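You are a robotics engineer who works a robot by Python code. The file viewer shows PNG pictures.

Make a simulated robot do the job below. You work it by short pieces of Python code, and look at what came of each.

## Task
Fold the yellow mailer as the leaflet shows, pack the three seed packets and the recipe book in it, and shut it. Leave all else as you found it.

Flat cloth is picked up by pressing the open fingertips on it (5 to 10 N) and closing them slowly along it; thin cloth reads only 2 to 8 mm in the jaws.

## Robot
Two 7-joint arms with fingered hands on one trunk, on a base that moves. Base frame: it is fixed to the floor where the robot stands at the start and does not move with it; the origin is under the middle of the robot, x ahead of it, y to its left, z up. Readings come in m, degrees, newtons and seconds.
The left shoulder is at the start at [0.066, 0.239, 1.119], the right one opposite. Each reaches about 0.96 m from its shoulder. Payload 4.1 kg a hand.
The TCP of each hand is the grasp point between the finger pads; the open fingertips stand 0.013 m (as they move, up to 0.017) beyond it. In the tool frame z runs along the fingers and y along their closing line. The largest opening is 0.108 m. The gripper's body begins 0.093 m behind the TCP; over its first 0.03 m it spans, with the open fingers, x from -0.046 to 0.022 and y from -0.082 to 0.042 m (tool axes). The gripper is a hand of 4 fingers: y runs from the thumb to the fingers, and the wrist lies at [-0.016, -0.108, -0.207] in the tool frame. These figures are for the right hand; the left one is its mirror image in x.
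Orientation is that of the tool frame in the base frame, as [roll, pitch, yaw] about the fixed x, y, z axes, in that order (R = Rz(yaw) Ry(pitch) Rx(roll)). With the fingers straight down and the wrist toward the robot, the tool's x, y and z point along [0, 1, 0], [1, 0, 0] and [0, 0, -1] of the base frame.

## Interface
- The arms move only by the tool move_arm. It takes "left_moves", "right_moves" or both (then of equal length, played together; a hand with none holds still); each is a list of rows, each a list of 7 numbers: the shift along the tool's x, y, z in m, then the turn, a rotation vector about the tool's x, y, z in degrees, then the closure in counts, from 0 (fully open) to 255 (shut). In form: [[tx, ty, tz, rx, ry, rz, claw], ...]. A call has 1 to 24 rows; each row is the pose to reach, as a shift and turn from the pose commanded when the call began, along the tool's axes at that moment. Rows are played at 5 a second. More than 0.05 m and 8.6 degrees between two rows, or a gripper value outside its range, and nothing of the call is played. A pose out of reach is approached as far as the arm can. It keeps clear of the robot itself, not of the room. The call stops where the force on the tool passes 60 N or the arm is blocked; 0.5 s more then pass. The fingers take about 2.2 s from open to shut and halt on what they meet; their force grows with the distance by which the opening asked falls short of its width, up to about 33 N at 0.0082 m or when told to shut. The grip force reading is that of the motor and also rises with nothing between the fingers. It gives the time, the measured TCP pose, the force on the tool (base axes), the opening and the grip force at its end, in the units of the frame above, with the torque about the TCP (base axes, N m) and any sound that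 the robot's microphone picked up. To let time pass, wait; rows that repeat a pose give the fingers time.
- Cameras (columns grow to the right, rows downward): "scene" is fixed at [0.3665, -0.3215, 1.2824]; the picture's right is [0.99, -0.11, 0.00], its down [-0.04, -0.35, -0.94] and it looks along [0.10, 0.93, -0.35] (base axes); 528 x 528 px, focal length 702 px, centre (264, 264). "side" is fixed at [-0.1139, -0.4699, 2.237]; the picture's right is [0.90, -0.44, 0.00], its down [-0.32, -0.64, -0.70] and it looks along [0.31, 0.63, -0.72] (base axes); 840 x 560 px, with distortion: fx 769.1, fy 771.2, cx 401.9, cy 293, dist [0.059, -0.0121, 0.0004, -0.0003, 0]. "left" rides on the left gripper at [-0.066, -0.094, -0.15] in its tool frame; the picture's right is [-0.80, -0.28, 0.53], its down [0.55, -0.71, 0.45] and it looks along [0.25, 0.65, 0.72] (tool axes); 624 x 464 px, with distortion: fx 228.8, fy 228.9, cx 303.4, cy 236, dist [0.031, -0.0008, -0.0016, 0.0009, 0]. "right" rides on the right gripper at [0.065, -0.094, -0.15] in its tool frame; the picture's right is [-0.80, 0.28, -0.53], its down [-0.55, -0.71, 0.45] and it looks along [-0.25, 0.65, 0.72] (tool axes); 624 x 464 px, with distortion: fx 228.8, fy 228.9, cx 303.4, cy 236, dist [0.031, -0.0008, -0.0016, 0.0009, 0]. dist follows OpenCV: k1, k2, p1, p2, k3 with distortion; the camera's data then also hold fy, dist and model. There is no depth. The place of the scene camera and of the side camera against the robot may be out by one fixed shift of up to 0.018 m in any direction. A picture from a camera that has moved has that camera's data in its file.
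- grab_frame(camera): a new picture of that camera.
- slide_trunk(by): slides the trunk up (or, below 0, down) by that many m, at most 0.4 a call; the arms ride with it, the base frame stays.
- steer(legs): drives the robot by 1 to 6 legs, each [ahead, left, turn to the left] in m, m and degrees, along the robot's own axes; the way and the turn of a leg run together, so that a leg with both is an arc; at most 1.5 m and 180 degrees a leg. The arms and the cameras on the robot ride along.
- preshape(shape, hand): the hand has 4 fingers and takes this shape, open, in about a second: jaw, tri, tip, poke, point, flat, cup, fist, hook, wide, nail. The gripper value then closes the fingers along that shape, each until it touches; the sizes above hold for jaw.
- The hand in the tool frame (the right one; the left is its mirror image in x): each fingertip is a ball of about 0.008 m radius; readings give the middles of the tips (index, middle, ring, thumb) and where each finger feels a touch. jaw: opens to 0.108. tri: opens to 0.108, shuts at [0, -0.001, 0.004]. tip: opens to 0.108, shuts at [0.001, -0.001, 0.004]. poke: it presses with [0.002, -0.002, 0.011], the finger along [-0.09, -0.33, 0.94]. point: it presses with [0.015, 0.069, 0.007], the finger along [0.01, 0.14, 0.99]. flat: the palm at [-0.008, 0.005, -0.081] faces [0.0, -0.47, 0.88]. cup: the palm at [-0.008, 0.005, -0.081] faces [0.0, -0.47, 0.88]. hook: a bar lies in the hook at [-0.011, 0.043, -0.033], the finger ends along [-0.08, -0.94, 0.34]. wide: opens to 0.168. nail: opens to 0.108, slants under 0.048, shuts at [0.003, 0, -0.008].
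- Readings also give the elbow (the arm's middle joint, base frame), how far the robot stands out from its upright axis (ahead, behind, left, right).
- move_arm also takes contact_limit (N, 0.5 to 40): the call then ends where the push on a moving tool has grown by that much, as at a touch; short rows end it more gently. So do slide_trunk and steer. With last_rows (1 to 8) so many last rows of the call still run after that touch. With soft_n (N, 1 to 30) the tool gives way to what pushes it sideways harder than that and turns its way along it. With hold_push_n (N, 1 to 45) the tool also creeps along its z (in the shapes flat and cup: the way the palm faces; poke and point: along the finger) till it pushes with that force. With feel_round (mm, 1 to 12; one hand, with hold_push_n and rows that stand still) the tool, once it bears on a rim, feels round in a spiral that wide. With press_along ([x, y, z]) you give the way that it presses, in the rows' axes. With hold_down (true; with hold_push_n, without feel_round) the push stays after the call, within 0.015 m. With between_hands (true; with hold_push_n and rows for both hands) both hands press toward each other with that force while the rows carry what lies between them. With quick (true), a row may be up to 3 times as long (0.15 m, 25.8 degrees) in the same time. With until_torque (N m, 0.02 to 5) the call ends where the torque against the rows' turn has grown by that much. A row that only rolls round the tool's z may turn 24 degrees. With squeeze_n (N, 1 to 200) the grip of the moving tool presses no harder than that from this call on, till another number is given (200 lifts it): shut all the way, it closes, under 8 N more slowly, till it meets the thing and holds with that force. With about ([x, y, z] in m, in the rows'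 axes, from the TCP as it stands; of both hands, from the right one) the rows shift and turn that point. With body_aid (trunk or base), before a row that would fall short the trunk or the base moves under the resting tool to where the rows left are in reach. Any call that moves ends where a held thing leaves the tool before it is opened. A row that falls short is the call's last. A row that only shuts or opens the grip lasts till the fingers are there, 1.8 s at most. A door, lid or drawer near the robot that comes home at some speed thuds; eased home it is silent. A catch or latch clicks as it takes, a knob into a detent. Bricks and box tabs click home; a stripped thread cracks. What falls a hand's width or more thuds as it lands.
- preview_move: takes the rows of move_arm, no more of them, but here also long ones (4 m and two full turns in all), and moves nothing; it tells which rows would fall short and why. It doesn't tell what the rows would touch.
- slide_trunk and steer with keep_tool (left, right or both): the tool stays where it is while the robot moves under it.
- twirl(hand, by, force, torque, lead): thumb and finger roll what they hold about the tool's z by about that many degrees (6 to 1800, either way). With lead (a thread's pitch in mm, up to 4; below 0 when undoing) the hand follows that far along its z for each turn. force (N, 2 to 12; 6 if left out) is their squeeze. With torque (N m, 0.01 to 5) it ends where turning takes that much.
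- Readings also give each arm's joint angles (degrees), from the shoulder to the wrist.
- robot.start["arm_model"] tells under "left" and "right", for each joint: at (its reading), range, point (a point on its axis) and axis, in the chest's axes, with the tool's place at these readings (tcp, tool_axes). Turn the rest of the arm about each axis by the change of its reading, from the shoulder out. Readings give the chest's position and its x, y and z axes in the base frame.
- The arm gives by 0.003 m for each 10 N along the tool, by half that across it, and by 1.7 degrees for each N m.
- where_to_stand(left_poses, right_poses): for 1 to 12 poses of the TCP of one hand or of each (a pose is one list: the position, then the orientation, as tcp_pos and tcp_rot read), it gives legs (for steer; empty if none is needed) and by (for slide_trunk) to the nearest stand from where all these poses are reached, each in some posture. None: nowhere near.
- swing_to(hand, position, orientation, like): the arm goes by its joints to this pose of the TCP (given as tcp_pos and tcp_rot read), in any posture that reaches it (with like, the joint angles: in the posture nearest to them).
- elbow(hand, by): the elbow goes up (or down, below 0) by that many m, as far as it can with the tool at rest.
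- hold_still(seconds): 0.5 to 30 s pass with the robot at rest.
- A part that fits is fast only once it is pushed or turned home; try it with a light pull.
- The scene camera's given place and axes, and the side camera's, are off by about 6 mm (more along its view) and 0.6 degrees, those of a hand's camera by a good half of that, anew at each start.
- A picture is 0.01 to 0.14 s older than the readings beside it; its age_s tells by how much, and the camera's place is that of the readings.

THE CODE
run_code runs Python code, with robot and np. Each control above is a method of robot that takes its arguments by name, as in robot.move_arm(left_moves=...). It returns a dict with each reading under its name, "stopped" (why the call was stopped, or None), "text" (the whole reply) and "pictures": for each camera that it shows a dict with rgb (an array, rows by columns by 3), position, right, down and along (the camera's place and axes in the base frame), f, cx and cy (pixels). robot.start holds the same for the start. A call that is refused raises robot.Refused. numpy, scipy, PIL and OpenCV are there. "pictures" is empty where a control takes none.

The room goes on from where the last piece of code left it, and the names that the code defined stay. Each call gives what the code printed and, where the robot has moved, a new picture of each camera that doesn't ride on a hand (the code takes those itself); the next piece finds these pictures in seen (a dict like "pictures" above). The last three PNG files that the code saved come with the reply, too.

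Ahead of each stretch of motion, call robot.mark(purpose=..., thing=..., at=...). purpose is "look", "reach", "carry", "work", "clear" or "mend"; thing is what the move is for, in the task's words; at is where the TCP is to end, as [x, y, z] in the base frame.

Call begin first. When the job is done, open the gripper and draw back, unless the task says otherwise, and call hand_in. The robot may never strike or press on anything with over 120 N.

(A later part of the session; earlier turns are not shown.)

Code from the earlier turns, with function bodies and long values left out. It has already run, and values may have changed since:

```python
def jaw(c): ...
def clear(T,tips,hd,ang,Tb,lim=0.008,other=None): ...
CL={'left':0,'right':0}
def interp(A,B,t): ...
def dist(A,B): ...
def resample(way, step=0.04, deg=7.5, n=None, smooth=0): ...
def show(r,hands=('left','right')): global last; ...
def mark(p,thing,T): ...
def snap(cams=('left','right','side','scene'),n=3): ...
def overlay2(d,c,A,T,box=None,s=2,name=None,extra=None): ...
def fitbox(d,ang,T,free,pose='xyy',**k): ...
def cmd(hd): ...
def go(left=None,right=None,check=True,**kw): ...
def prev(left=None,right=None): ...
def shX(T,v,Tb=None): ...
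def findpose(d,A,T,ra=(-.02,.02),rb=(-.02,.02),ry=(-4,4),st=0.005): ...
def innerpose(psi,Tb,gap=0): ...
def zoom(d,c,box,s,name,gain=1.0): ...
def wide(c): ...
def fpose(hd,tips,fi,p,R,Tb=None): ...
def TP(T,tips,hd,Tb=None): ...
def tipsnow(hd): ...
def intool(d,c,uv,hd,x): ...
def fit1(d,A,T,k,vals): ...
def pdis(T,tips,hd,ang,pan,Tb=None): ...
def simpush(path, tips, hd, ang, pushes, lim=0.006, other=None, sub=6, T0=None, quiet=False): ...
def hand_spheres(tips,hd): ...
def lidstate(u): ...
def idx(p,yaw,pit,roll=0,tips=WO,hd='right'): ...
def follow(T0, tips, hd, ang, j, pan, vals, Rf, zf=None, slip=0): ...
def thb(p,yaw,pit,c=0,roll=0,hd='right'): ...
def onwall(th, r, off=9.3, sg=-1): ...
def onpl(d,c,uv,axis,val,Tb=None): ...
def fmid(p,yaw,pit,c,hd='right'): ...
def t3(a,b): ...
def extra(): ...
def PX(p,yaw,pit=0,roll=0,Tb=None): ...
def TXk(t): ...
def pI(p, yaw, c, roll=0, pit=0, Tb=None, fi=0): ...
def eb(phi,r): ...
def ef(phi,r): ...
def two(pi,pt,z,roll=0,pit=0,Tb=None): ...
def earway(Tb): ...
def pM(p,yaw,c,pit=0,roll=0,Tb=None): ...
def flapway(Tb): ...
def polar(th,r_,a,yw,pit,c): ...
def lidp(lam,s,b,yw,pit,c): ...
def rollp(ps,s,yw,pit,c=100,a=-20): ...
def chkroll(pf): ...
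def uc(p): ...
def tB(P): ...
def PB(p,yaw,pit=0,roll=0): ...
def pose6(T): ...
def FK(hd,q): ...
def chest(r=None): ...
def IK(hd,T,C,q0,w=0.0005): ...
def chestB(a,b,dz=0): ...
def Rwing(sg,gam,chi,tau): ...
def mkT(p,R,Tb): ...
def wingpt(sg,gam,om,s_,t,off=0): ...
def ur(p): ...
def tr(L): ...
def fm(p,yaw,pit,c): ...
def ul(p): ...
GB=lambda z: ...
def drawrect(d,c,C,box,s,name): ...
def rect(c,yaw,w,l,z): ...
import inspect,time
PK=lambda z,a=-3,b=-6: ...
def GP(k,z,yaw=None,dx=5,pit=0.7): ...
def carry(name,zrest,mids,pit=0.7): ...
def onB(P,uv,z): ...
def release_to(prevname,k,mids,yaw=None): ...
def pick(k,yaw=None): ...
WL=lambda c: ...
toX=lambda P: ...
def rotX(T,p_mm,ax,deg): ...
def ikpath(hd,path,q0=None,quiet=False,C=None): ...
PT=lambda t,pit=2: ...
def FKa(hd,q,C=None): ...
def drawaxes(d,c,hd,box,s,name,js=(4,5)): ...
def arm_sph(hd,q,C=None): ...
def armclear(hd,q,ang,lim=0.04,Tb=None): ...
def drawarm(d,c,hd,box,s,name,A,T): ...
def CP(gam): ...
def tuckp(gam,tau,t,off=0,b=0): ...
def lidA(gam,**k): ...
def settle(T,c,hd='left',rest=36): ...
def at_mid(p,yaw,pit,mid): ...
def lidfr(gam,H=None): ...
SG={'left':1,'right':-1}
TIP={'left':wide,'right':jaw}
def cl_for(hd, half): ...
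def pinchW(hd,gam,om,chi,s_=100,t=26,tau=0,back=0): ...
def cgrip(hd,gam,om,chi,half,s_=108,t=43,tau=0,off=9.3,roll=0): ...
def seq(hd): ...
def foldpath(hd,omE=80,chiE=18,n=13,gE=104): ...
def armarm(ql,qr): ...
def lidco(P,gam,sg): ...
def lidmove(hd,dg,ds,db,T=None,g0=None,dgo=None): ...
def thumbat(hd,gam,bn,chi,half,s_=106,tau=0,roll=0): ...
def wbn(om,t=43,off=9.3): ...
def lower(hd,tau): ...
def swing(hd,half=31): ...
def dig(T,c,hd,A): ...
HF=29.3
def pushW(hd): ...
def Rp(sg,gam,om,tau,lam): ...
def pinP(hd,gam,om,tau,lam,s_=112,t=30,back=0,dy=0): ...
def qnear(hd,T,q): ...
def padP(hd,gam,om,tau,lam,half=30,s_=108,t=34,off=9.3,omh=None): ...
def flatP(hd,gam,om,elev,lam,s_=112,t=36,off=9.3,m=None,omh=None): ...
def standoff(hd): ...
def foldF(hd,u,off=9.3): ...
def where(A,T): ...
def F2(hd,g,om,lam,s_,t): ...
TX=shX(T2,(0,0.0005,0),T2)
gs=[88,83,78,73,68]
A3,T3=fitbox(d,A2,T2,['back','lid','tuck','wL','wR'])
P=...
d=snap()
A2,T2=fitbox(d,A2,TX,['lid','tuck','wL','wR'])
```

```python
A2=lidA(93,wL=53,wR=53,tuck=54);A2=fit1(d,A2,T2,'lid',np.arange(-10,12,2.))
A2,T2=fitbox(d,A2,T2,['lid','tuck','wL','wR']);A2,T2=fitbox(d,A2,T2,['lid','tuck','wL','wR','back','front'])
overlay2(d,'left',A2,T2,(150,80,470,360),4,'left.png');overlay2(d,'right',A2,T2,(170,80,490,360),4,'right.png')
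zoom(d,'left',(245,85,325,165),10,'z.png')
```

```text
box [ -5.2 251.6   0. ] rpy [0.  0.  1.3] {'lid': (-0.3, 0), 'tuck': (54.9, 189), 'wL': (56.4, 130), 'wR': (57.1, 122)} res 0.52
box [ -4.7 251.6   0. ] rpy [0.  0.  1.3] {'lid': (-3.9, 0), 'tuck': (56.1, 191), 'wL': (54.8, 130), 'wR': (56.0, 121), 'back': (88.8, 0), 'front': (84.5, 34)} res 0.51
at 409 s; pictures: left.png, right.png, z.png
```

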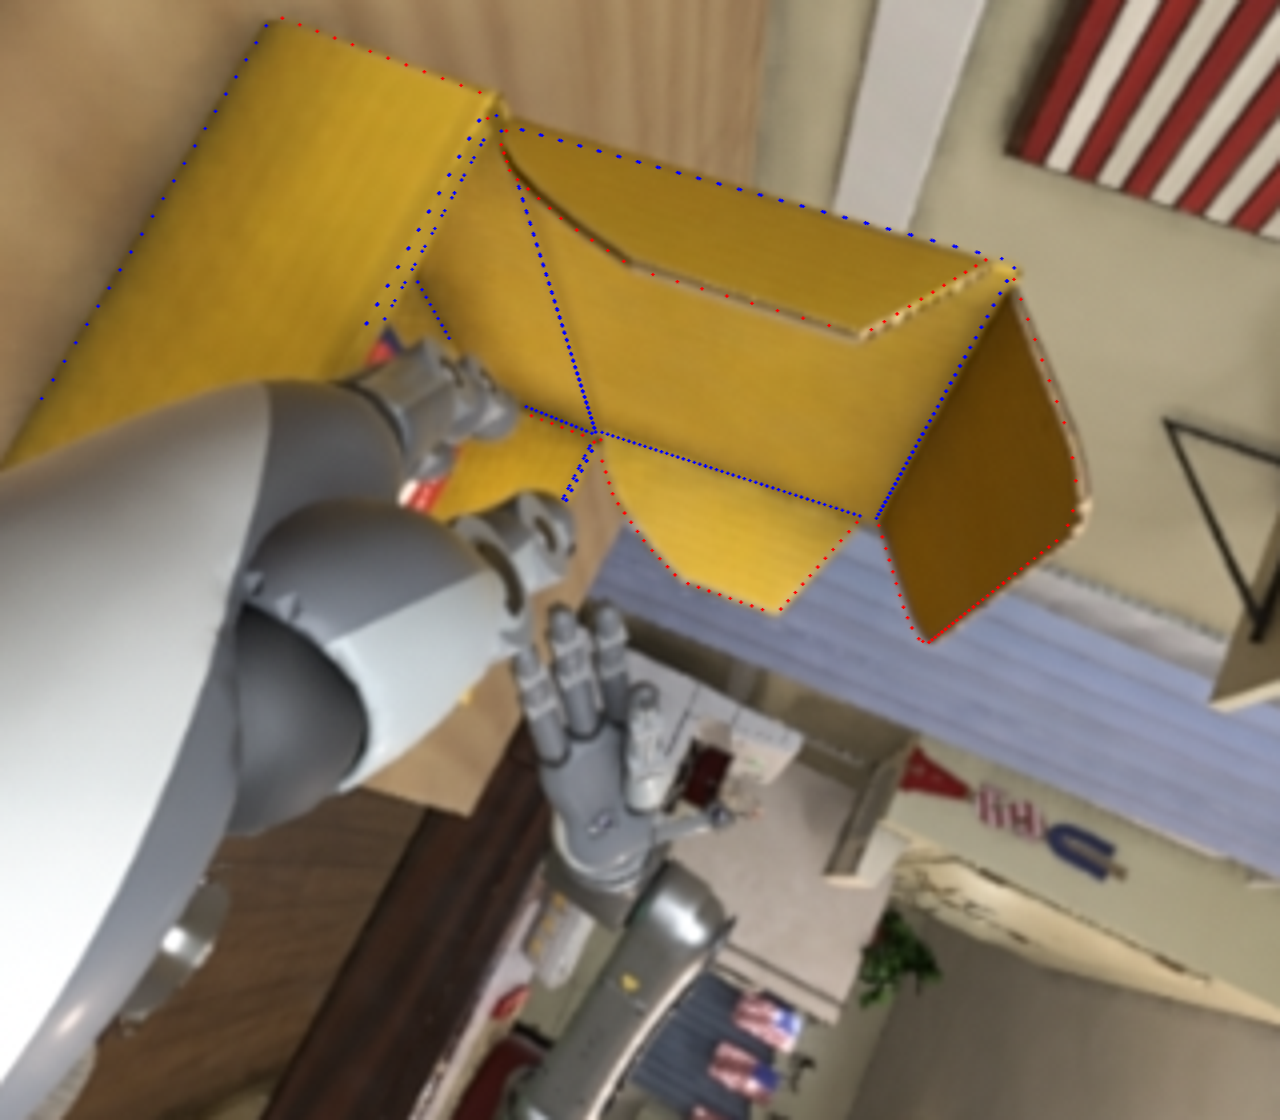

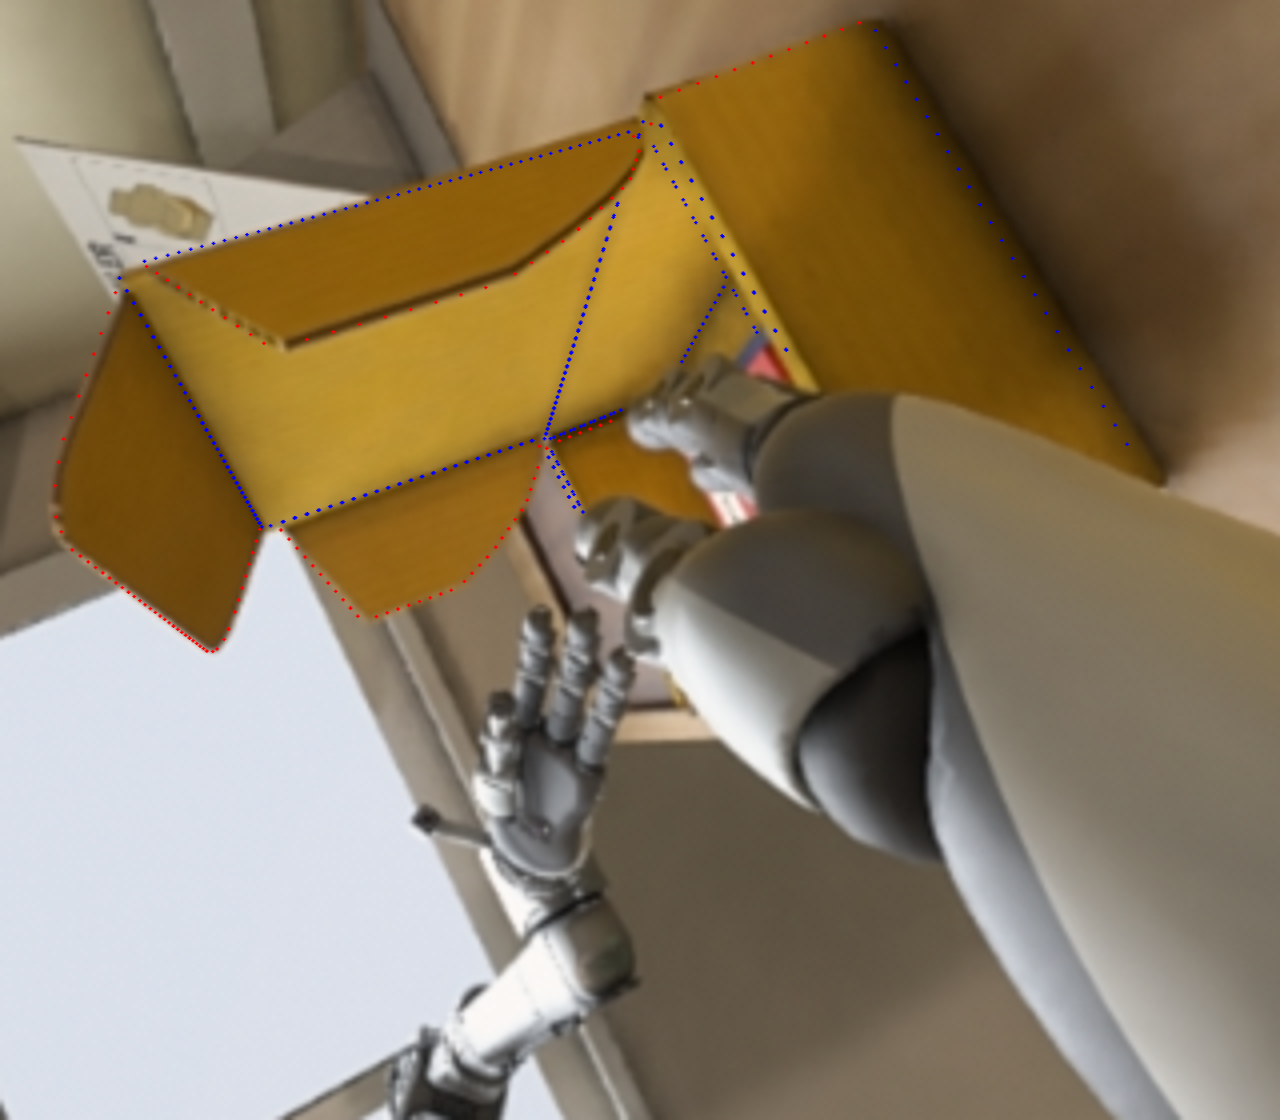

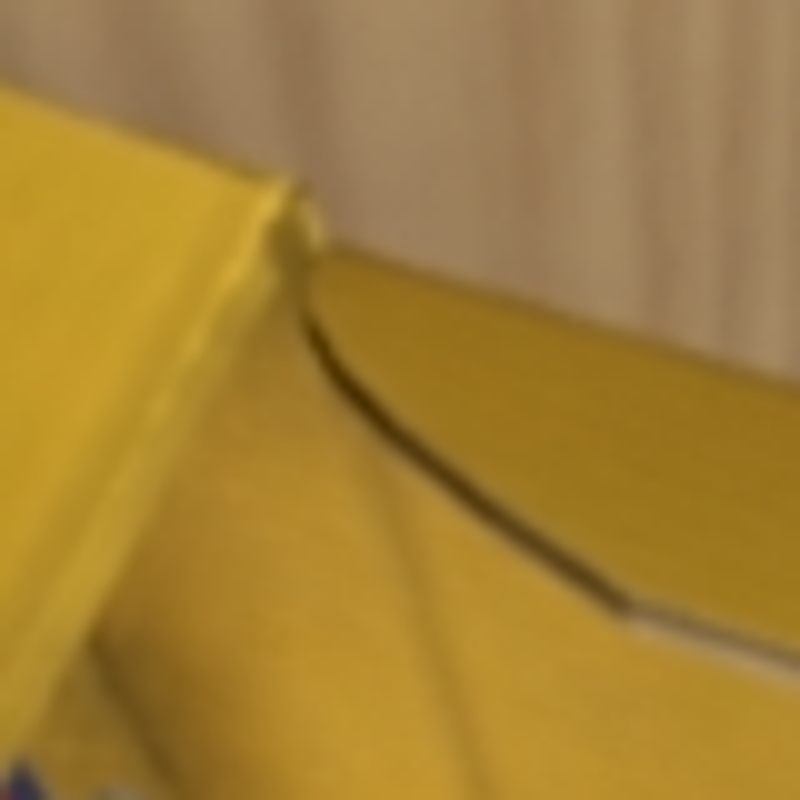

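```python
A2=lidA(93.9,wL=56,wR=56.5,tuck=55);A2['back']=86.4;A2['lid']=-0.3
A2,T2=fitbox(d,A2,T2,['lid','tuck','wL','wR']);TX=T2;ANG=A2;G=180-ANG['back']-ANG['lid'];print(G)
TIP['left']=jaw
def cl_for(hd,half): return np.clip((61.25-half)/(61.25-8.4)*255,0,255)
def toC0(hd,tau):
    T=cmd(hd);E,c=thumbat(hd,G,wbn(56,48,24),105,HF,110,tau);b=np.array([0,SG[hd],0.])
    M1=shX(interp(T,E,0.3),b*0.034);M2=shX(interp(T,E,0.72),b*0.048+np.array([0.012,0,0]))
    return resample([(T,0),(M1,c*.6),(M2,c),(E,c)],0.025,6,n=13,smooth=2)
for tau in(22,30):
    P={hd:toC0(hd,tau) for hd in('left','right')}
    for hd in P:
        o=ikpath(hd,P[hd],quiet=True);print(hd,[x[0].round(0).astype(int).tolist() for x in o[::2]],max(x[1] for x in o))
    print([clear(T,jaw(c),'left',ANG,TX,0.015) for T,c in P['left']])
    prev(left=P['left'],right=P['right'])
```

```text
box [ -5.2 251.6   0. ] rpy [0.  0.  1.3] {'lid': (-0.3, 0), 'tuck': (54.9, 189), 'wL': (56.7, 130), 'wR': (57.1, 122)} res 0.52
93.94970051674082
left [[34, 71, -79, 122, 43, 27, 150], [40, 72, -82, 117, 37, 29, 150], [45, 72, -84, 111, 32, 30, 149], [49, 71, -85, 105, 27, 30, 147], [53, 69, -86, 101, 23, 29, 143], [55, 67, -86, 98, 19, 25, 139], [57, 64, -85, 97, 15, 19, 135]] 5.898133425216194e-05
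right [[4, 54, -14, 114, 136, -47, 64], [9, 54, -13, 109, 133, -51, 58], [14, 53, -13, 103, 129, -55, 51], [19, 52, -13, 99, 125, -58, 44], [24, 51, -15, 95, 120, -59, 38], [28, 49, -17, 94, 114, -57, 32], [31, 48, -20, 95, 106, -54, 29]] 3.497600409608646e-05
[{}, {}, {}, {}, {}, {}, {}, {}, {}, {}, {}, {}, {}]
every row is in reach
left [[35, 71, -79, 122, 43, 27, 150], [41, 73, -83, 117, 36, 28, 151], [47, 73, -86, 111, 30, 29, 150], [52, 72, -88, 106, 24, 28, 148], [57, 71, -90, 101, 19, 26, 146], [61, 69, -91, 99, 15, 21, 142], [64, 65, -91, 98, 10, 15, 139]] 6.314052500448996e-05
right [[5, 54, -14, 114, 136, -47, 64], [10, 55, -13, 109, 132, -52, 58], [15, 54, -14, 104, 127, -55, 52], [20, 54, -15, 100, 122, -58, 45], [25, 53, -17, 97, 116, -59, 39], [30, 52, -20, 97, 109, -57, 34], [33, 50, -23, 99, 100, -54, 32]] 3.314267087784972e-05
[{}, {}, {}, {}, {}, {}, {}, {}, {}, {}, {}, {}, {}]
every row is in reach
at 409 s; pictures: scene, side
```

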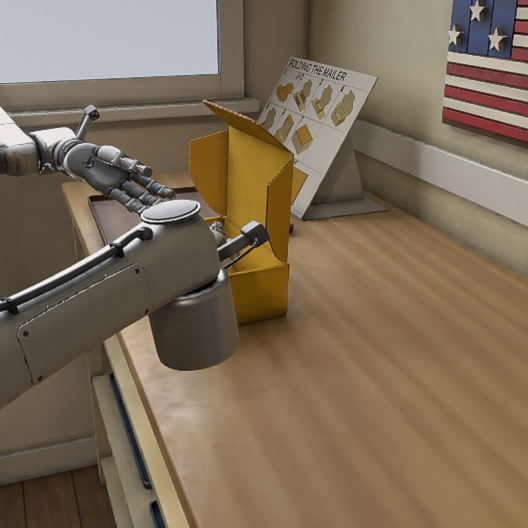

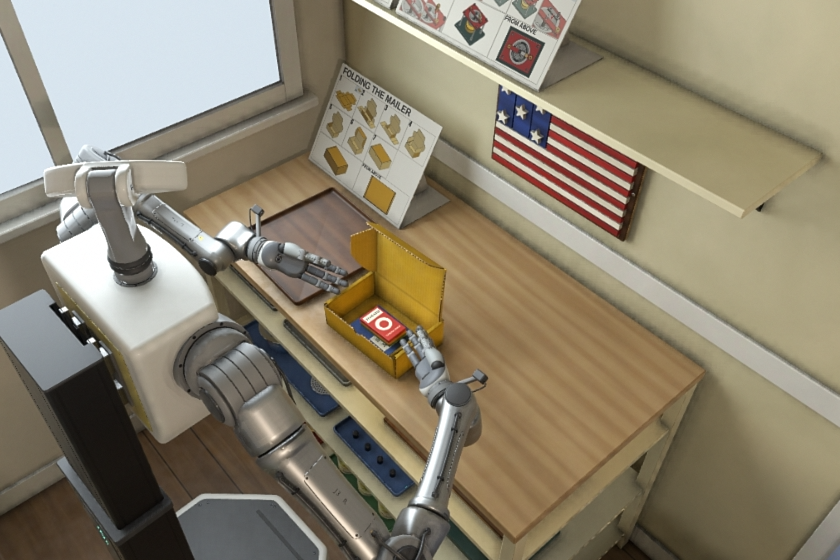

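```python
def lowerK(tau,chi1=113,chi2=122):
    return [(G,56,105,48,110),(G-1,80,108,45,109),(G-3,104,chi1,42,108),(80,104,chi1+2,42,107),(65,104,chi1+5,42,106),(50,104,chi2-1,42,106),(34,104,chi2,42,106)]
for tau in(8,15,22):
  for hd in('left','right'):
    o=ikpath(hd,toC0(hd,tau),quiet=True);q=o[-1][0];Tp=toC0(hd,tau)[-1][0];print(tau,hd)
    for g,om,chi,t,s_ in lowerK(tau):
        T,c=thumbat(hd,g,wbn(om,t),chi,HF,s_,tau);o=ikpath(hd,resample([(Tp,0),(T,0)],.02,5),q,quiet=True);q=o[-1][0];Tp=T
        print('   ',round(g),om,q.round(0).astype(int),round(max(x[1] for x in o)),o[-1][3][3].round(0),o[-1][3][5].round(0),armclear(hd,q,lidA(g),0.05))
    if hd=='left':
        for pit in(20,35):
            T=PX((102,10,50),-90,pit);o=ikpath(hd,resample([(Tp,0),(shX(interp(Tp,T,.5),(0,0,.06)),0),(T,0)],.02,5),q,quiet=True);qq=o[-1][0];print('    back',qq.round(0).astype(int),round(max(x[1] for x in o)),o[-1][3][3].round(0),o[-1][3][5].round(0),armclear(hd,qq,lidA(35),0.05))
```

```text
8 left
    94 56 [ 48  60 -76  96  24  24 129] 0 [-221.  561.  312.] [ 34. 365. 200.] {}
    93 80 [ 49  58 -78  96  23  25 129] 0 [-213.  553.  310.] [ 35. 349. 198.] {}
    91 104 [ 52  55 -81  92  21  30 129] 0 [-194.  536.  313.] [ 50. 331. 195.] {}
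    80 104 [ 48  55 -77  94  17  31 119] 0 [-209.  542.  295.] [ 35. 330. 188.] {}
    65 104 [ 43  54 -73  95  11  33 107] 0 [-225.  545.  273.] [ 17. 329. 176.] {}
    50 104 [ 39  54 -69  96   5  34  94] 0 [-240.  546.  255.] [  1. 327. 163.] {'table': 68}
    34 104 [ 33  51 -65  95   0  36  80] 0 [-263.  544.  227.] [-19. 326. 141.] {'table': 45}
    back [ 67  35 -92  65 -20  37  82] 0 [-110.  402.  321.] [118. 182. 207.] {}
    back [ 56  33 -80  61 -13  45  69] 0 [-139.  409.  260.] [118. 217. 157.] {'table': 55}
8 right
    94 56 [ 27  42 -14  92 115 -54  26] 0 [-303. -430.  184.] [  33. -365.  201.] {}
    93 80 [ 27  41 -15  93 115 -56  25] 0 [-300. -424.  180.] [  35. -349.  199.] {}
    91 104 [ 29  38 -16  90 117 -60  21] 0 [-284. -409.  178.] [  49. -331.  196.] {}
    80 104 [ 26  37 -13  93 117 -61   9] 0 [-300. -405.  163.] [  34. -330.  188.] {}
    65 104 [ 23  35 -10  96 117 -64  -6] 0 [-318. -397.  146.] [  17. -329.  176.] {}
    50 104 [ 20  33  -8  98 117 -68 -22] 0 [-335. -389.  131.] [   1. -327.  163.] {}
    34 104 [ 16  30  -5  99 116 -70 -39] 0 [-357. -377.  113.] [ -19. -326.  141.] {}
15 left
    94 56 [ 52  62 -79  97  20  20 131] 0 [-215.  565.  336.] [ 34. 362. 226.] {}
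    93 80 [ 53  60 -80  97  19  21 131] 0 [-207.  557.  333.] [ 35. 345. 224.] {}
    91 104 [ 56  57 -84  94  17  25 131] 0 [-190.  541.  335.] [ 49. 327. 221.] {}
    80 104 [ 50  57 -78  97  13  24 120] 0 [-208.  549.  311.] [ 29. 327. 212.] {}
    65 104 [ 43  56 -71  99   7  25 107] 0 [-231.  554.  282.] [  5. 326. 198.] {}
    50 104 [ 37  55 -66 100   1  26  94] 0 [-252.  555.  255.] [-16. 324. 181.] {}
    34 104 [ 29  52 -61 100  -5  28  79] 0 [-282.  551.  217.] [-41. 323. 153.] {'table': 55}
    back [ 66  35 -91  65 -21  37  83] 0 [-110.  402.  319.] [118. 182. 207.] {}
    back [ 55  33 -79  60 -15  45  70] 0 [-140.  408.  257.] [118. 217. 157.] {'table': 55}
15 right
    94 56 [ 28  45 -17  95 110 -53  28] 0 [-299. -443.  200.] [  34. -362.  226.] {}
    93 80 [ 29  44 -18  96 111 -54  27] 0 [-295. -436.  196.] [  35. -345.  224.] {}
    91 104 [ 31  41 -19  94 112 -58  22] 0 [-281. -422.  193.] [  49. -327.  221.] {}
    80 104 [ 27  40 -16  98 112 -58  12] 0 [-300. -421.  177.] [  29. -327.  213.] {}
    65 104 [ 22  38 -13 101 112 -59  -4] 0 [-324. -415.  157.] [   5. -326.  198.] {}
    50 104 [ 18  36 -10 104 112 -61 -21] 0 [-347. -407.  138.] [ -17. -324.  181.] {}
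    34 104 [ 13  33  -7 105 112 -63 -39] 0 [-376. -392.  116.] [ -41. -324.  153.] {}
22 left
    94 56 [ 56  64 -84  99  15  16 134] 0 [-208.  567.  362.] [ 34. 356. 251.] {}
    93 80 [ 57  62 -84  99  14  17 134] 0 [-200.  559.  359.] [ 34. 339. 249.] {}
    91 104 [ 60  59 -87  96  13  21 133] 0 [-184.  543.  358.] [ 47. 322. 246.] {}
    80 104 [ 52  59 -79 100   8  18 123] 0 [-206.  554.  329.] [ 22. 321. 236.] {}
    65 104 [ 43  58 -70 103   2  17 109] 0 [-234.  562.  290.] [ -8. 320. 219.] {}
    50 104 [ 35  56 -64 104  -6  18  96] 0 [-262.  562.  253.] [-35. 319. 198.] {}
    34 104 [ 25  51 -56 104 -13  20  81] 0 [-301.  553.  205.] [-63. 318. 164.] {'table': 63}
    back [ 65  35 -89  64 -24  38  85] 0 [-112.  402.  314.] [118. 182. 207.] {}
    back [ 54  33 -76  60 -18  46  71] 0 [-143.  407.  251.] [118. 217. 157.] {'table': 54}
22 right
    94 56 [ 30  48 -21  98 105 -52  31] 0 [-294. -453.  217.] [  34. -356.  251.] {}
    93 80 [ 30  46 -21  99 105 -53  30] 0 [-290. -447.  213.] [  34. -339.  249.] {}
    91 104 [ 32  44 -22  97 107 -56  25] 0 [-276. -433.  209.] [  46. -321.  246.] {}
    80 104 [ 28  44 -19 102 107 -54  15] 0 [-300. -436.  192.] [  22. -321.  236.] {}
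    65 104 [ 22  42 -16 107 106 -53  -1] 0 [-329. -433.  170.] [  -9. -320.  219.] {}
    50 104 [ 17  40 -13 110 107 -53 -18] 0 [-358. -426.  148.] [ -35. -319.  198.] {}
    34 104 [ 11  36 -10 111 108 -54 -39] 0 [-392. -408.  121.] [ -63. -318.  164.] {}
at 409 s; pictures: scene, side
```

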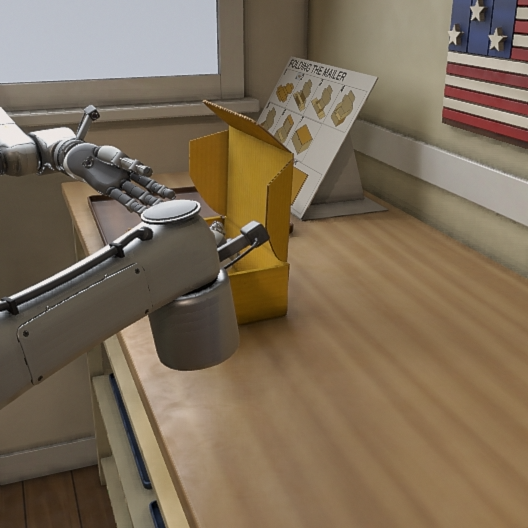

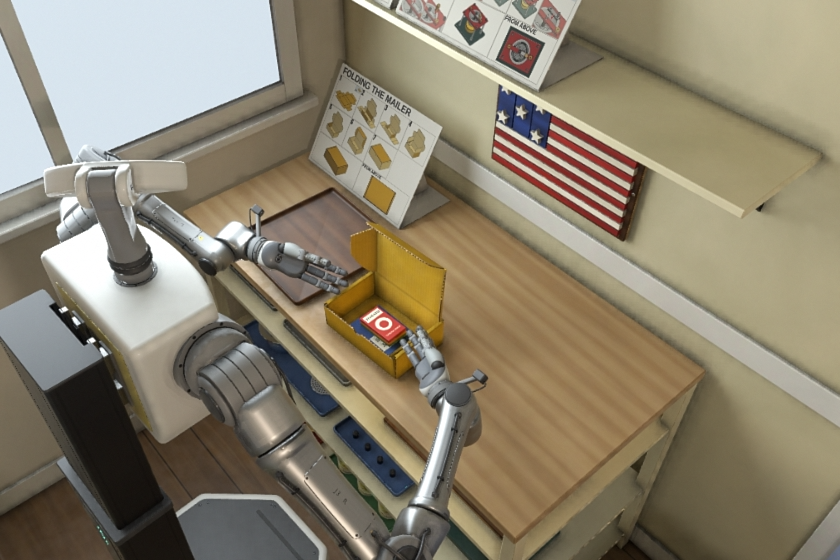

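```python
TAU=8;HF=29.3
def toC0(hd,tau):
    T=cmd(hd);E,c=thumbat(hd,G,wbn(57,48,22),112,HF,110,tau);b=np.array([0,SG[hd],0.])
    M1=shX(interp(T,E,0.3),b*0.036);M2=shX(interp(T,E,0.72),b*0.052+np.array([0.012,0,0]))
    return resample([(T,0),(M1,c*.6),(M2,c),(E,c)],0.025,6,n=13,smooth=2)
P={hd:toC0(hd,TAU) for hd in('left','right')}
print([clear(T,jaw(c),'left',ANG,TX,0.02) for T,c in P['left']],[clear(T,jaw(c),'right',ANG,TX,0.02) for T,c in P['right']])
for om,g in((80,G-1),(92,G-2),(104,G-3)):
    T,c=thumbat('left',g,wbn(om,42,8.5),118,HF,108,TAU);print(om,dig(T,c,'left',lidA(g,wL=om,wR=om)))
mark('mend','wings of the mailer lid',P['left'][-1][0])
r=robot.preshape(shape='jaw',hand='left');r=show(robot.preshape(shape='jaw',hand='right'));CL['left']=CL['right']=0
r=go(left=P['left'],right=P['right'])
extra();time.sleep(0.8);d=snap()
A2,T2=fitbox(d,ANG,TX,['lid','tuck','wL','wR']);where(A2,T2)
overlay2(d,'left',A2,T2,None,2,'left.png');overlay2(d,'right',A2,T2,None,2,'right.png')
```

```text
[{}, {}, {}, {'wL': 'idxT:20'}, {'wL': 'idxT:16'}, {'wL': 'midT:17'}, {}, {}, {}, {}, {}, {'wL': 'th3:19'}, {'wL': 'th3:13'}] [{}, {}, {}, {'wR': 'idxT:19'}, {'wR': 'idxT:15'}, {'wR': 'midT:16'}, {'wR': 'midT:20'}, {}, {}, {}, {}, {'wR': 'th3:19'}, {'wR': 'th3:13'}]
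80 {'idxT': 1, 'midT': 3, 'rngT': 6, 'idx2': 16, 'th3': 0, 'th2': 19}
92 {'idxT': -1, 'midT': 1, 'rngT': 4, 'idx2': 14, 'th3': -1, 'th2': 19}
104 {'idxT': -1, 'midT': 0, 'rngT': 3, 'idx2': 14, 'th3': -1, 'th2': 18}
t 410.7 stopped: None {'stops so far': '1, the hardest at 62 N'}
  left B [-89.6 398.  193.8] F [0.3 0.6 0.2] M [-0.  0.  0.] w 0.1048 g 0.1 q [ 31  70 -77 126  47  25 148] elb [-0.3  0.9  0.3] {}
  right B [-83.1 106.3 193.6] F [-0.1  0.1 -0.6] M [0. 0. 0.] w 0.1061 g 0.0 q [  2  54 -14 116 138 -45  66] elb [-0.5 -0.2  0.2] {}
t 413.9 stopped: None {"left joints allow a turn about the tool's z of": [90.0, -50.0], "right joints allow a turn about the tool's z of": [120.0, -70.0], 'stops so far': '1, the hardest at 62 N'}
  left B [ 81.4 398.6 185.2] F [-0.3  0.7  0.5] M [ 0.  0. -0.] w 0.0427 g 0.0 q [ 54  58 -83  88  20  36 135] elb [-0.2  0.8  0.3] {}
  right B [ 85.6 109.5 183.7] F [ 0.5 -0.3  0.4] M [0. 0. 0.] w 0.0428 g 0.1 q [ 31  40 -12  84 119 -66  21] elb [-0.3 -0.2  0.2] {}
['t: 413.9', 'stops so far: 1, the hardest at 62 N']
box [ -6.1 250.1   0. ] rpy [0.  0.  1.2] {'lid': (0.2, 0), 'tuck': (53.8, 177), 'wL': (56.4, 110), 'wR': (56.5, 96)} res 0.65
left s,t,off [[121, -11, np.float64(34.1)], [103, -9, np.float64(36.7)], [87, -10, np.float64(42.9)], [112, 47, np.float64(25.7)]] cmd mid [202.3 121.  166.5] act [114.7 131.8 172.5] [10.5 28.6  4. ]
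right s,t,off [[119, -12, np.float64(29.8)], [102, -11, np.float64(32.7)], [85, -10, np.float64(38.3)], [110, 46, np.float64(20.6)]] cmd mid [ 202.3 -121.   166.5] act [ 112.9 -131.2  171.5] [-9.9 29.3  3.5]
at 414 s; pictures: scene, side, left.png, right.png
```

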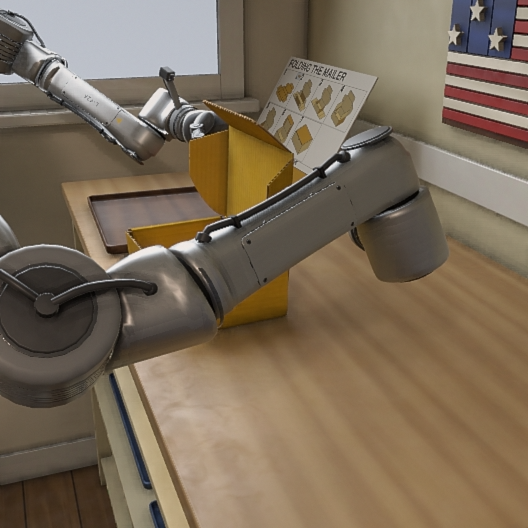

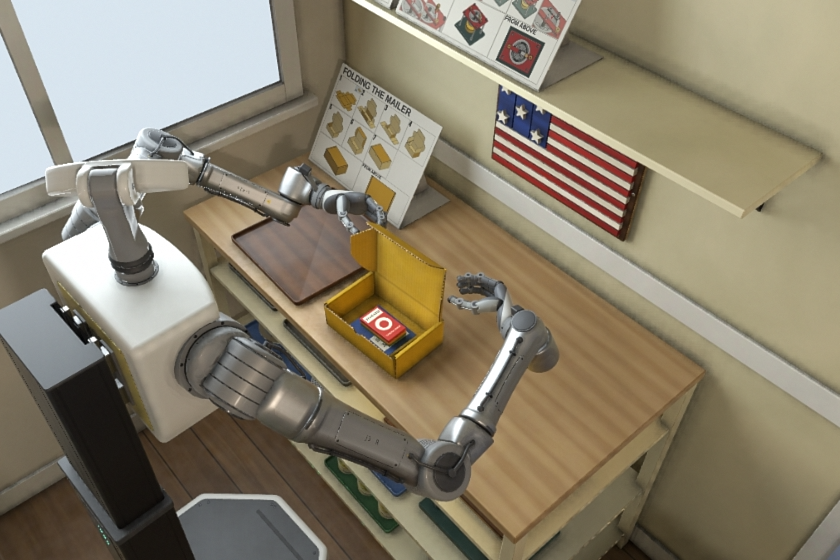

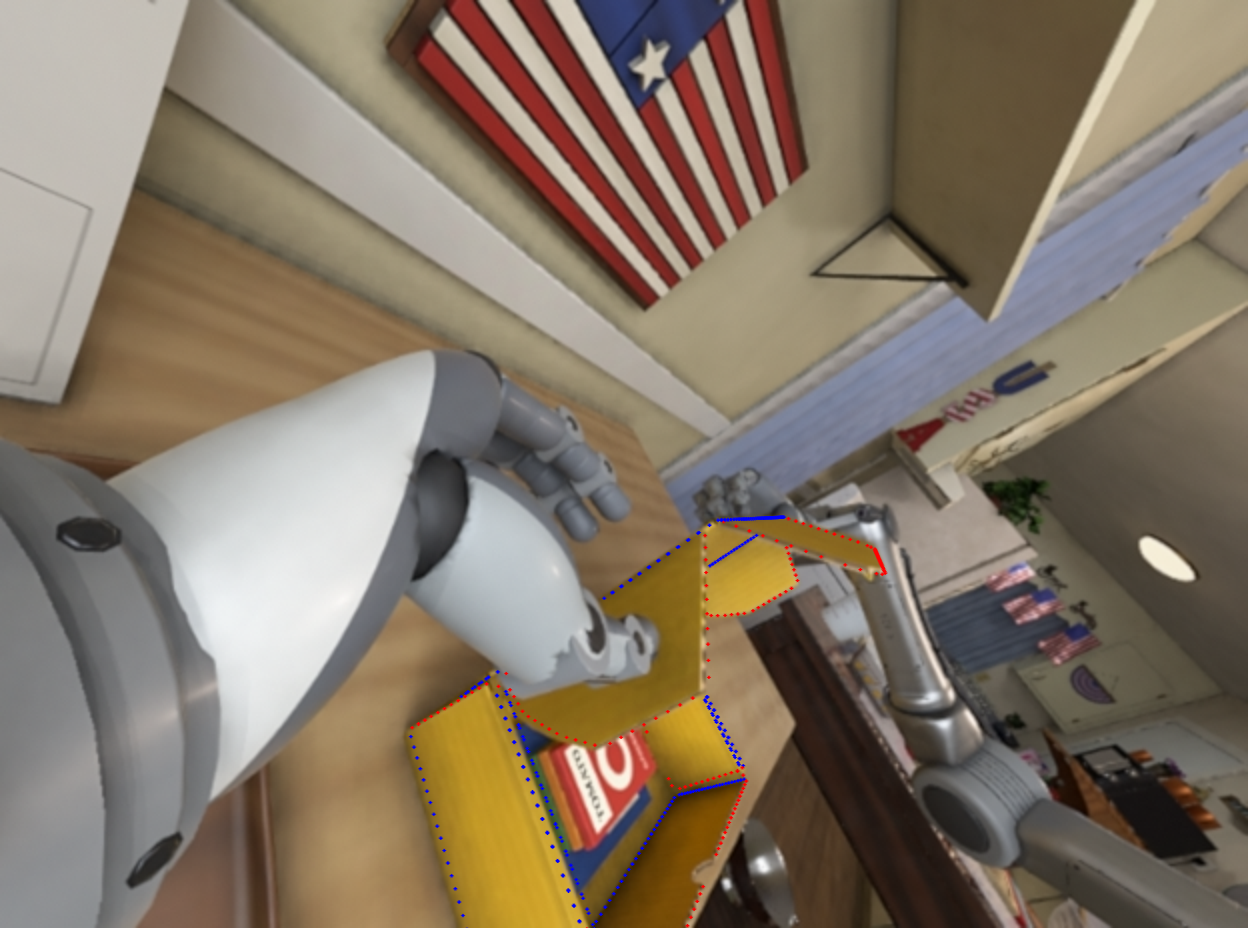

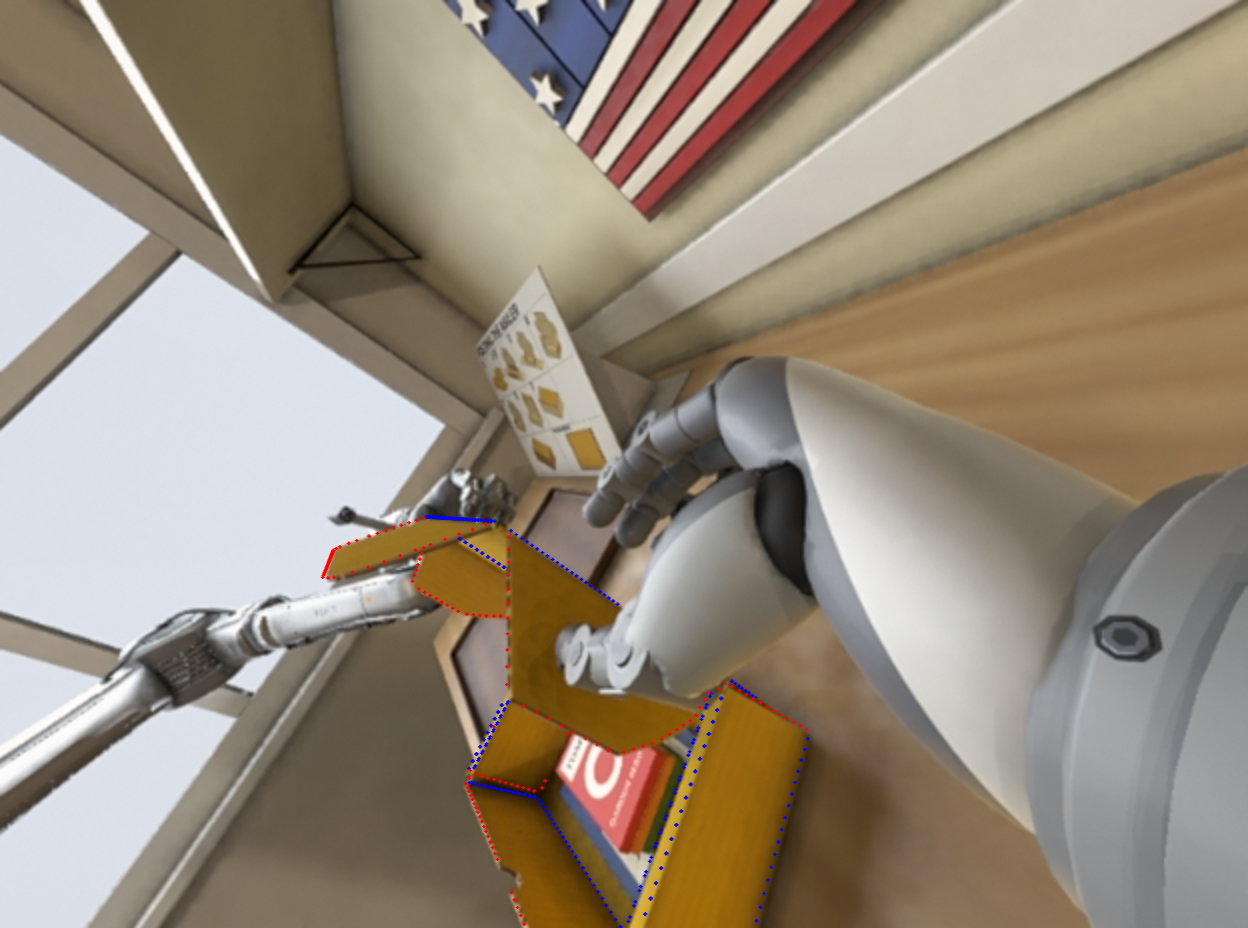

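```python
TX=interp(TX,T2,0.5);G=93.7
K=[(G,57,48,14,112,110),(G,65,47,12.5,113,110),(G,73,46,11,114.5,109.5),(G,81,45,9.8,116,109),(G-.3,89,44,9,117,108.5),(G-.6,97,43,8.5,118,108),(G-1,104,42,8.5,118,107.5)]
P={hd:[(lambda x:(x[0],CL[hd]))(thumbat(hd,g,wbn(om,t,off),chi,HF,s_,TAU)) for g,om,t,off,chi,s_ in K] for hd in('left','right')}
mark('work','wings of the mailer lid',P['left'][-1][0])
r=go(left=P['left'],right=P['right'])
extra();time.sleep(0.8);d=snap()
A2=fit1(d,lidA(92,wL=100,wR=100),TX,'lid',np.arange(-6,20,2.));A2=fit1(d,A2,TX,'wL',np.arange(55,115,3.));A2=fit1(d,A2,TX,'wR',np.arange(55,115,3.))
A2,T2=fitbox(d,A2,TX,['lid','tuck','wL','wR']);where(A2,T2)
overlay2(d,'left',A2,T2,None,2,'left.png');overlay2(d,'right',A2,T2,None,2,'right.png')
```

```text
t 415.8 stopped: None {"left joints allow a turn about the tool's z of": [80.0, -50.0], "right joints allow a turn about the tool's z of": [130.0, -70.0], 'stops so far': '1, the hardest at 62 N'}
  left B [ 63.3 347.8 182.6] F [-0.   2.   1.3] M [-0.  0. -0.] w 0.0436 g 0.1 q [ 56  54 -85  87  17  37 135] elb [-0.2  0.8  0.3] {'left_touch': [None, None, None, [0.0018, -0.0258, 0.0083]]}
  right B [ 65.7 157.4 182.5] F [-0.8 -2.   1. ] M [0.  0.  0.1] w 0.0435 g 0.1 q [ 31  36 -14  86 118 -67  20] elb [-0.3 -0.1  0.2] {'right_touch': [None, None, None, [-0.0023, -0.0273, 0.0092]]}
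['t: 415.8', 'stops so far: 1, the hardest at 62 N']
box [ -6.6 250.7   0. ] rpy [0.  0.  1.3] {'lid': (3.3, 0), 'tuck': (52.8, 184), 'wL': (103.8, 106), 'wR': (99.0, 96)} res 0.61
left s,t,off [[117, -6, np.float64(-33.9)], [99, -7, np.float64(-31.0)], [84, -12, np.float64(-27.2)], [109, 37, np.float64(8.6)]] cmd mid [181.7  60.  167.8] act [ 94.5  79.7 170.6] [10.5 28.6  4. ]
right s,t,off [[117, -8, np.float64(-33.3)], [99, -8, np.float64(-30.6)], [82, -12, np.float64(-26.2)], [107, 40, np.float64(4.8)]] cmd mid [181.7 -59.8 167.6] act [ 93.6 -79.4 171.1] [-9.9 29.3  3.5]
at 416 s; pictures: scene, side, left.png, right.png
```

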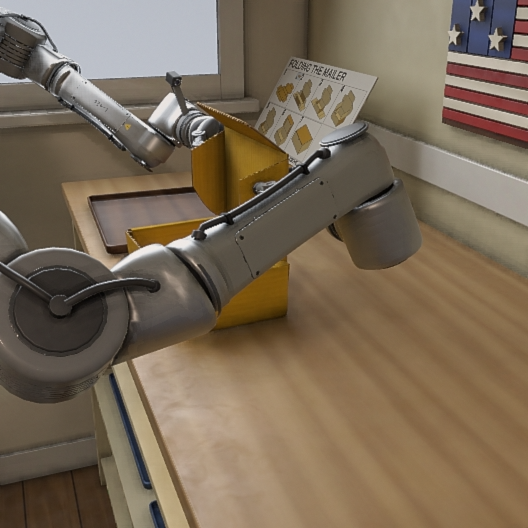

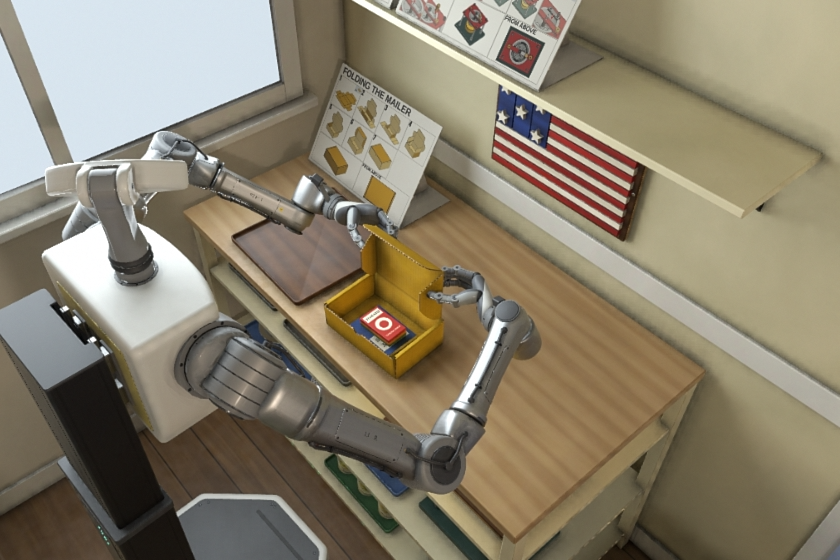

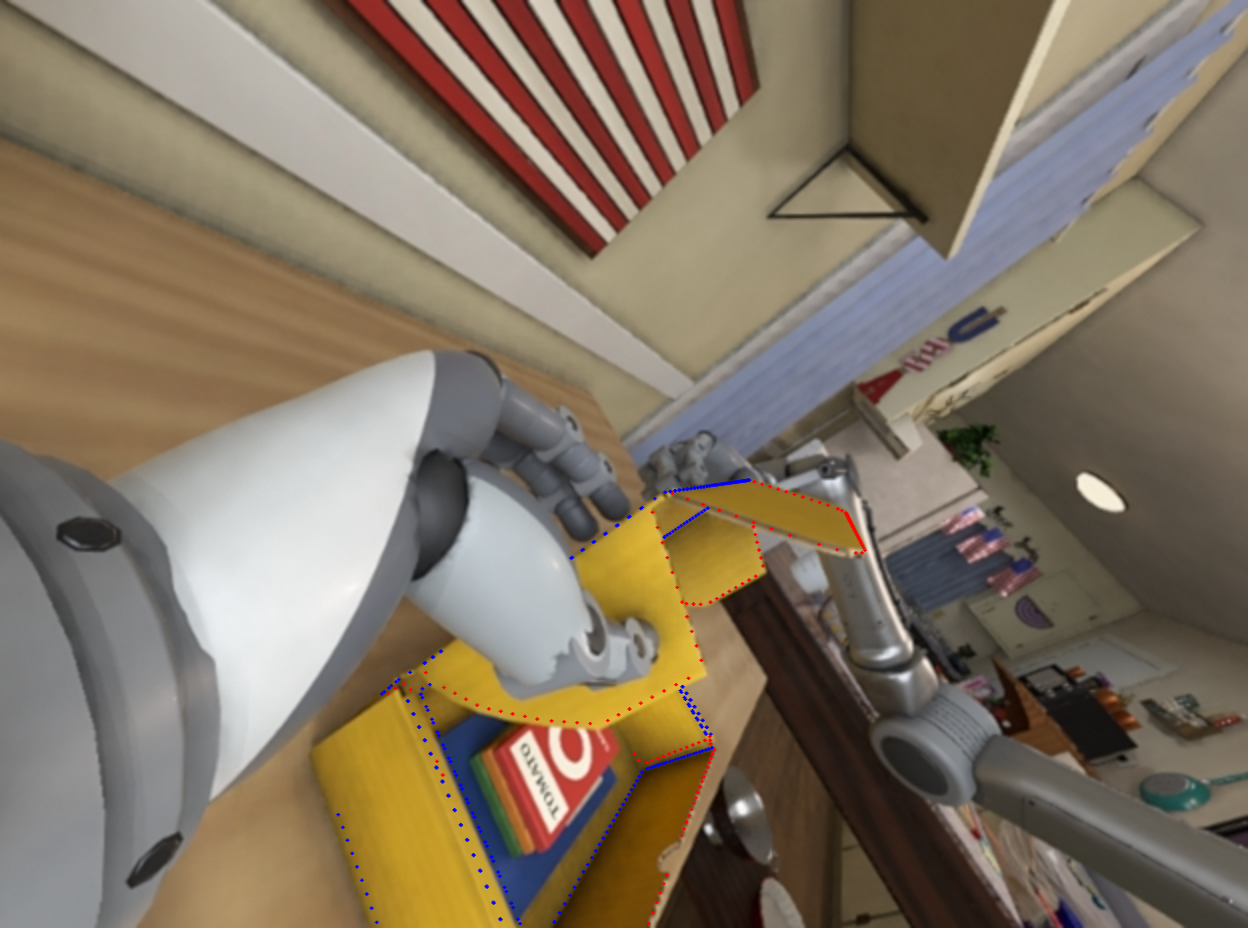

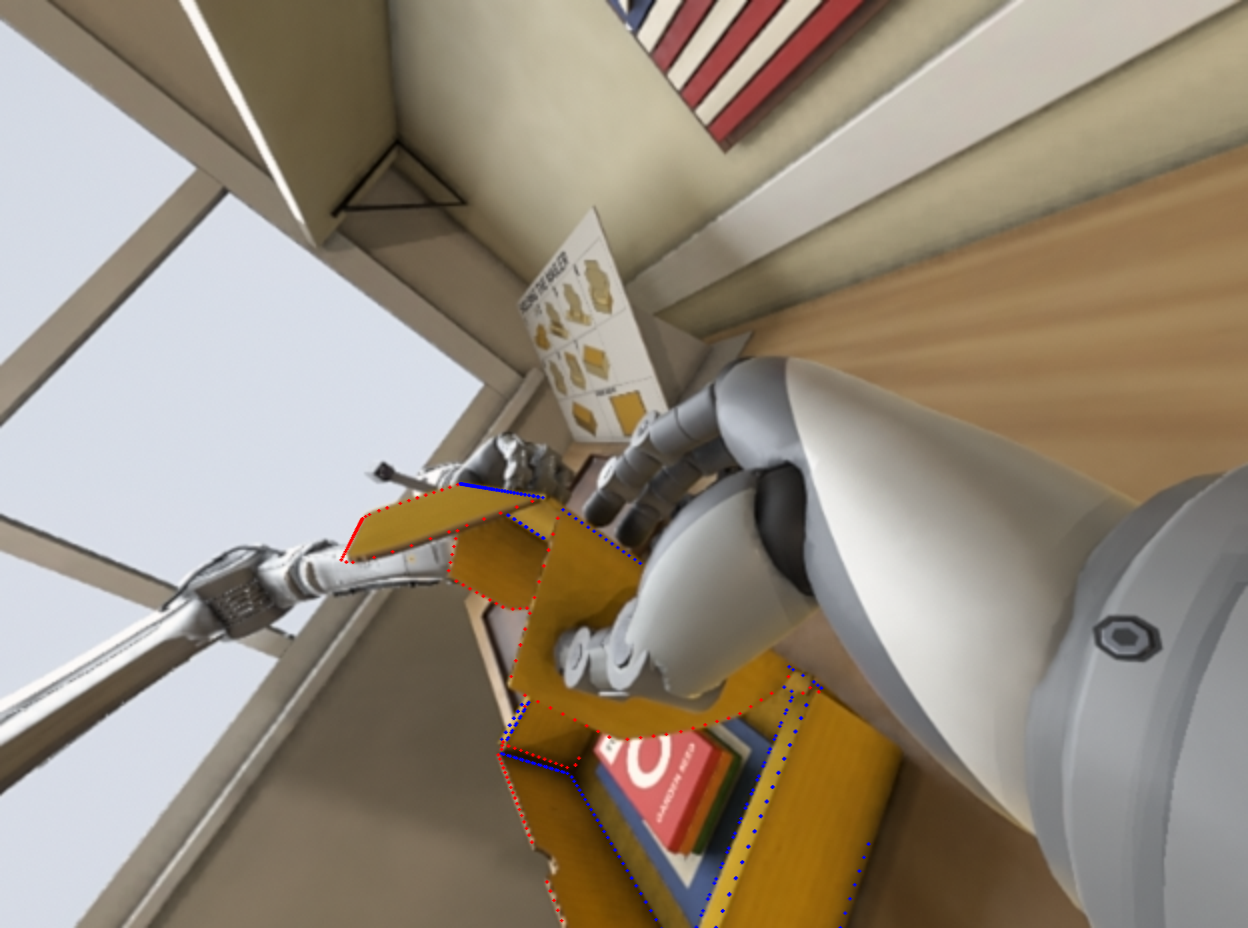

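```python
def CG(hd,g,s_=106,om=104,t=42): return (thumbat(hd,g,wbn(om,t,8.5),118,HF,s_,TAU)[0],CL[hd])
mark('work','lid of the mailer',CG('left',34)[0])
gs=[(87,107),(81,106.5),(75,106),(70,105.7)]
r=go(left=[CG('left',*g) for g in gs],right=[CG('right',*g) for g in gs])
gs=[(66,105.5),(62,105.5),(58,105.5),(54,105.5)]
r=go(left=[CG('left',*g) for g in gs],right=[CG('right',*g) for g in gs],contact_limit=4)
extra();time.sleep(0.8);d=snap()
A2=fit1(d,lidA(55,wL=101,wR=101),TX,'lid',np.arange(10,50,2.))
A2,T2=fitbox(d,A2,TX,['lid','tuck','wL','wR']);where(A2,T2)
overlay2(d,'left',A2,T2,None,2,'left.png');overlay2(d,'right',A2,T2,None,2,'right.png')
```

```text
t 417.1 stopped: None {"left joints allow a turn about the tool's z of": [100.0, -80.0], "right joints allow a turn about the tool's z of": [180.0, -80.0], 'stops so far': '1, the hardest at 62 N'}
  left B [ 20.7 346.9 168.6] F [0.2 1.4 1.7] M [ 0. -0.  0.] w 0.0426 g 0.1 q [ 45  55 -74  95  11  32 113] elb [-0.2  0.8  0.3] {'left_touch': [[-0.0094, 0.0232, 0.0086], None, None, [0.0016, -0.0245, 0.0079]]}
  right B [ 26.7 157.7 168.8] F [-1.1 -2.   0.5] M [-0.  0.  0.] w 0.0435 g 0.0 q [ 24  35 -10  95 117 -65  -1] elb [-0.3 -0.1  0.1] {'right_touch': [None, None, None, [-0.0008, -0.0237, 0.0075]]}
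t 418.9 stopped: None {"left joints allow a turn about the tool's z of": [330.0, -90.0], "right joints allow a turn about the tool's z of": [220.0, -90.0], 'stops so far': '1, the hardest at 62 N'}
  left B [ -2.2 346.1 150. ] F [-0.9  1.8  1.8] M [-0. -0.  0.] w 0.039 g 2.8 q [ 37  53 -67  97   6  32  98] elb [-0.3  0.8  0.2] {'left_touch': [[-0.009, 0.0233, 0.0071], [0.0088, 0.0214, 0.0062], None, [0.0012, -0.0212, 0.0075]]}
  right B [  2.1 154.5 149.1] F [-1.2 -2.4  0.7] M [-0.  0.  0.] w 0.0432 g 0.1 q [ 19  32  -6  98 116 -66 -17] elb [-0.3 -0.1  0.1] {'right_touch': [None, None, None, [-0.0015, -0.0256, 0.0086]]}
['t: 418.9', 'stops so far: 1, the hardest at 62 N']
box [ -6.2 251.5   0. ] rpy [0.  0.  1.2] {'lid': (39.2, 0), 'tuck': (50.7, 191), 'wL': (106.7, 77), 'wR': (98.4, 76)} res 0.61
left s,t,off [[115, 3, np.float64(-32.5)], [97, 1, np.float64(-30.3)], [81, -1, np.float64(-23.6)], [105, 40, np.float64(8.6)]] cmd mid [100.7  59.8 207.8] act [ 29.8  79.5 155.2] [ 9.6 27.4  4.4]
right s,t,off [[114, -4, np.float64(-30.3)], [96, -5, np.float64(-27.6)], [79, -9, np.float64(-23.2)], [103, 42, np.float64(7.1)]] cmd mid [100.6 -59.9 208.1] act [ 31.8 -81.  155.3] [-9.9 29.3  3.5]
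at 419 s; pictures: scene, side, left.png, right.png
```

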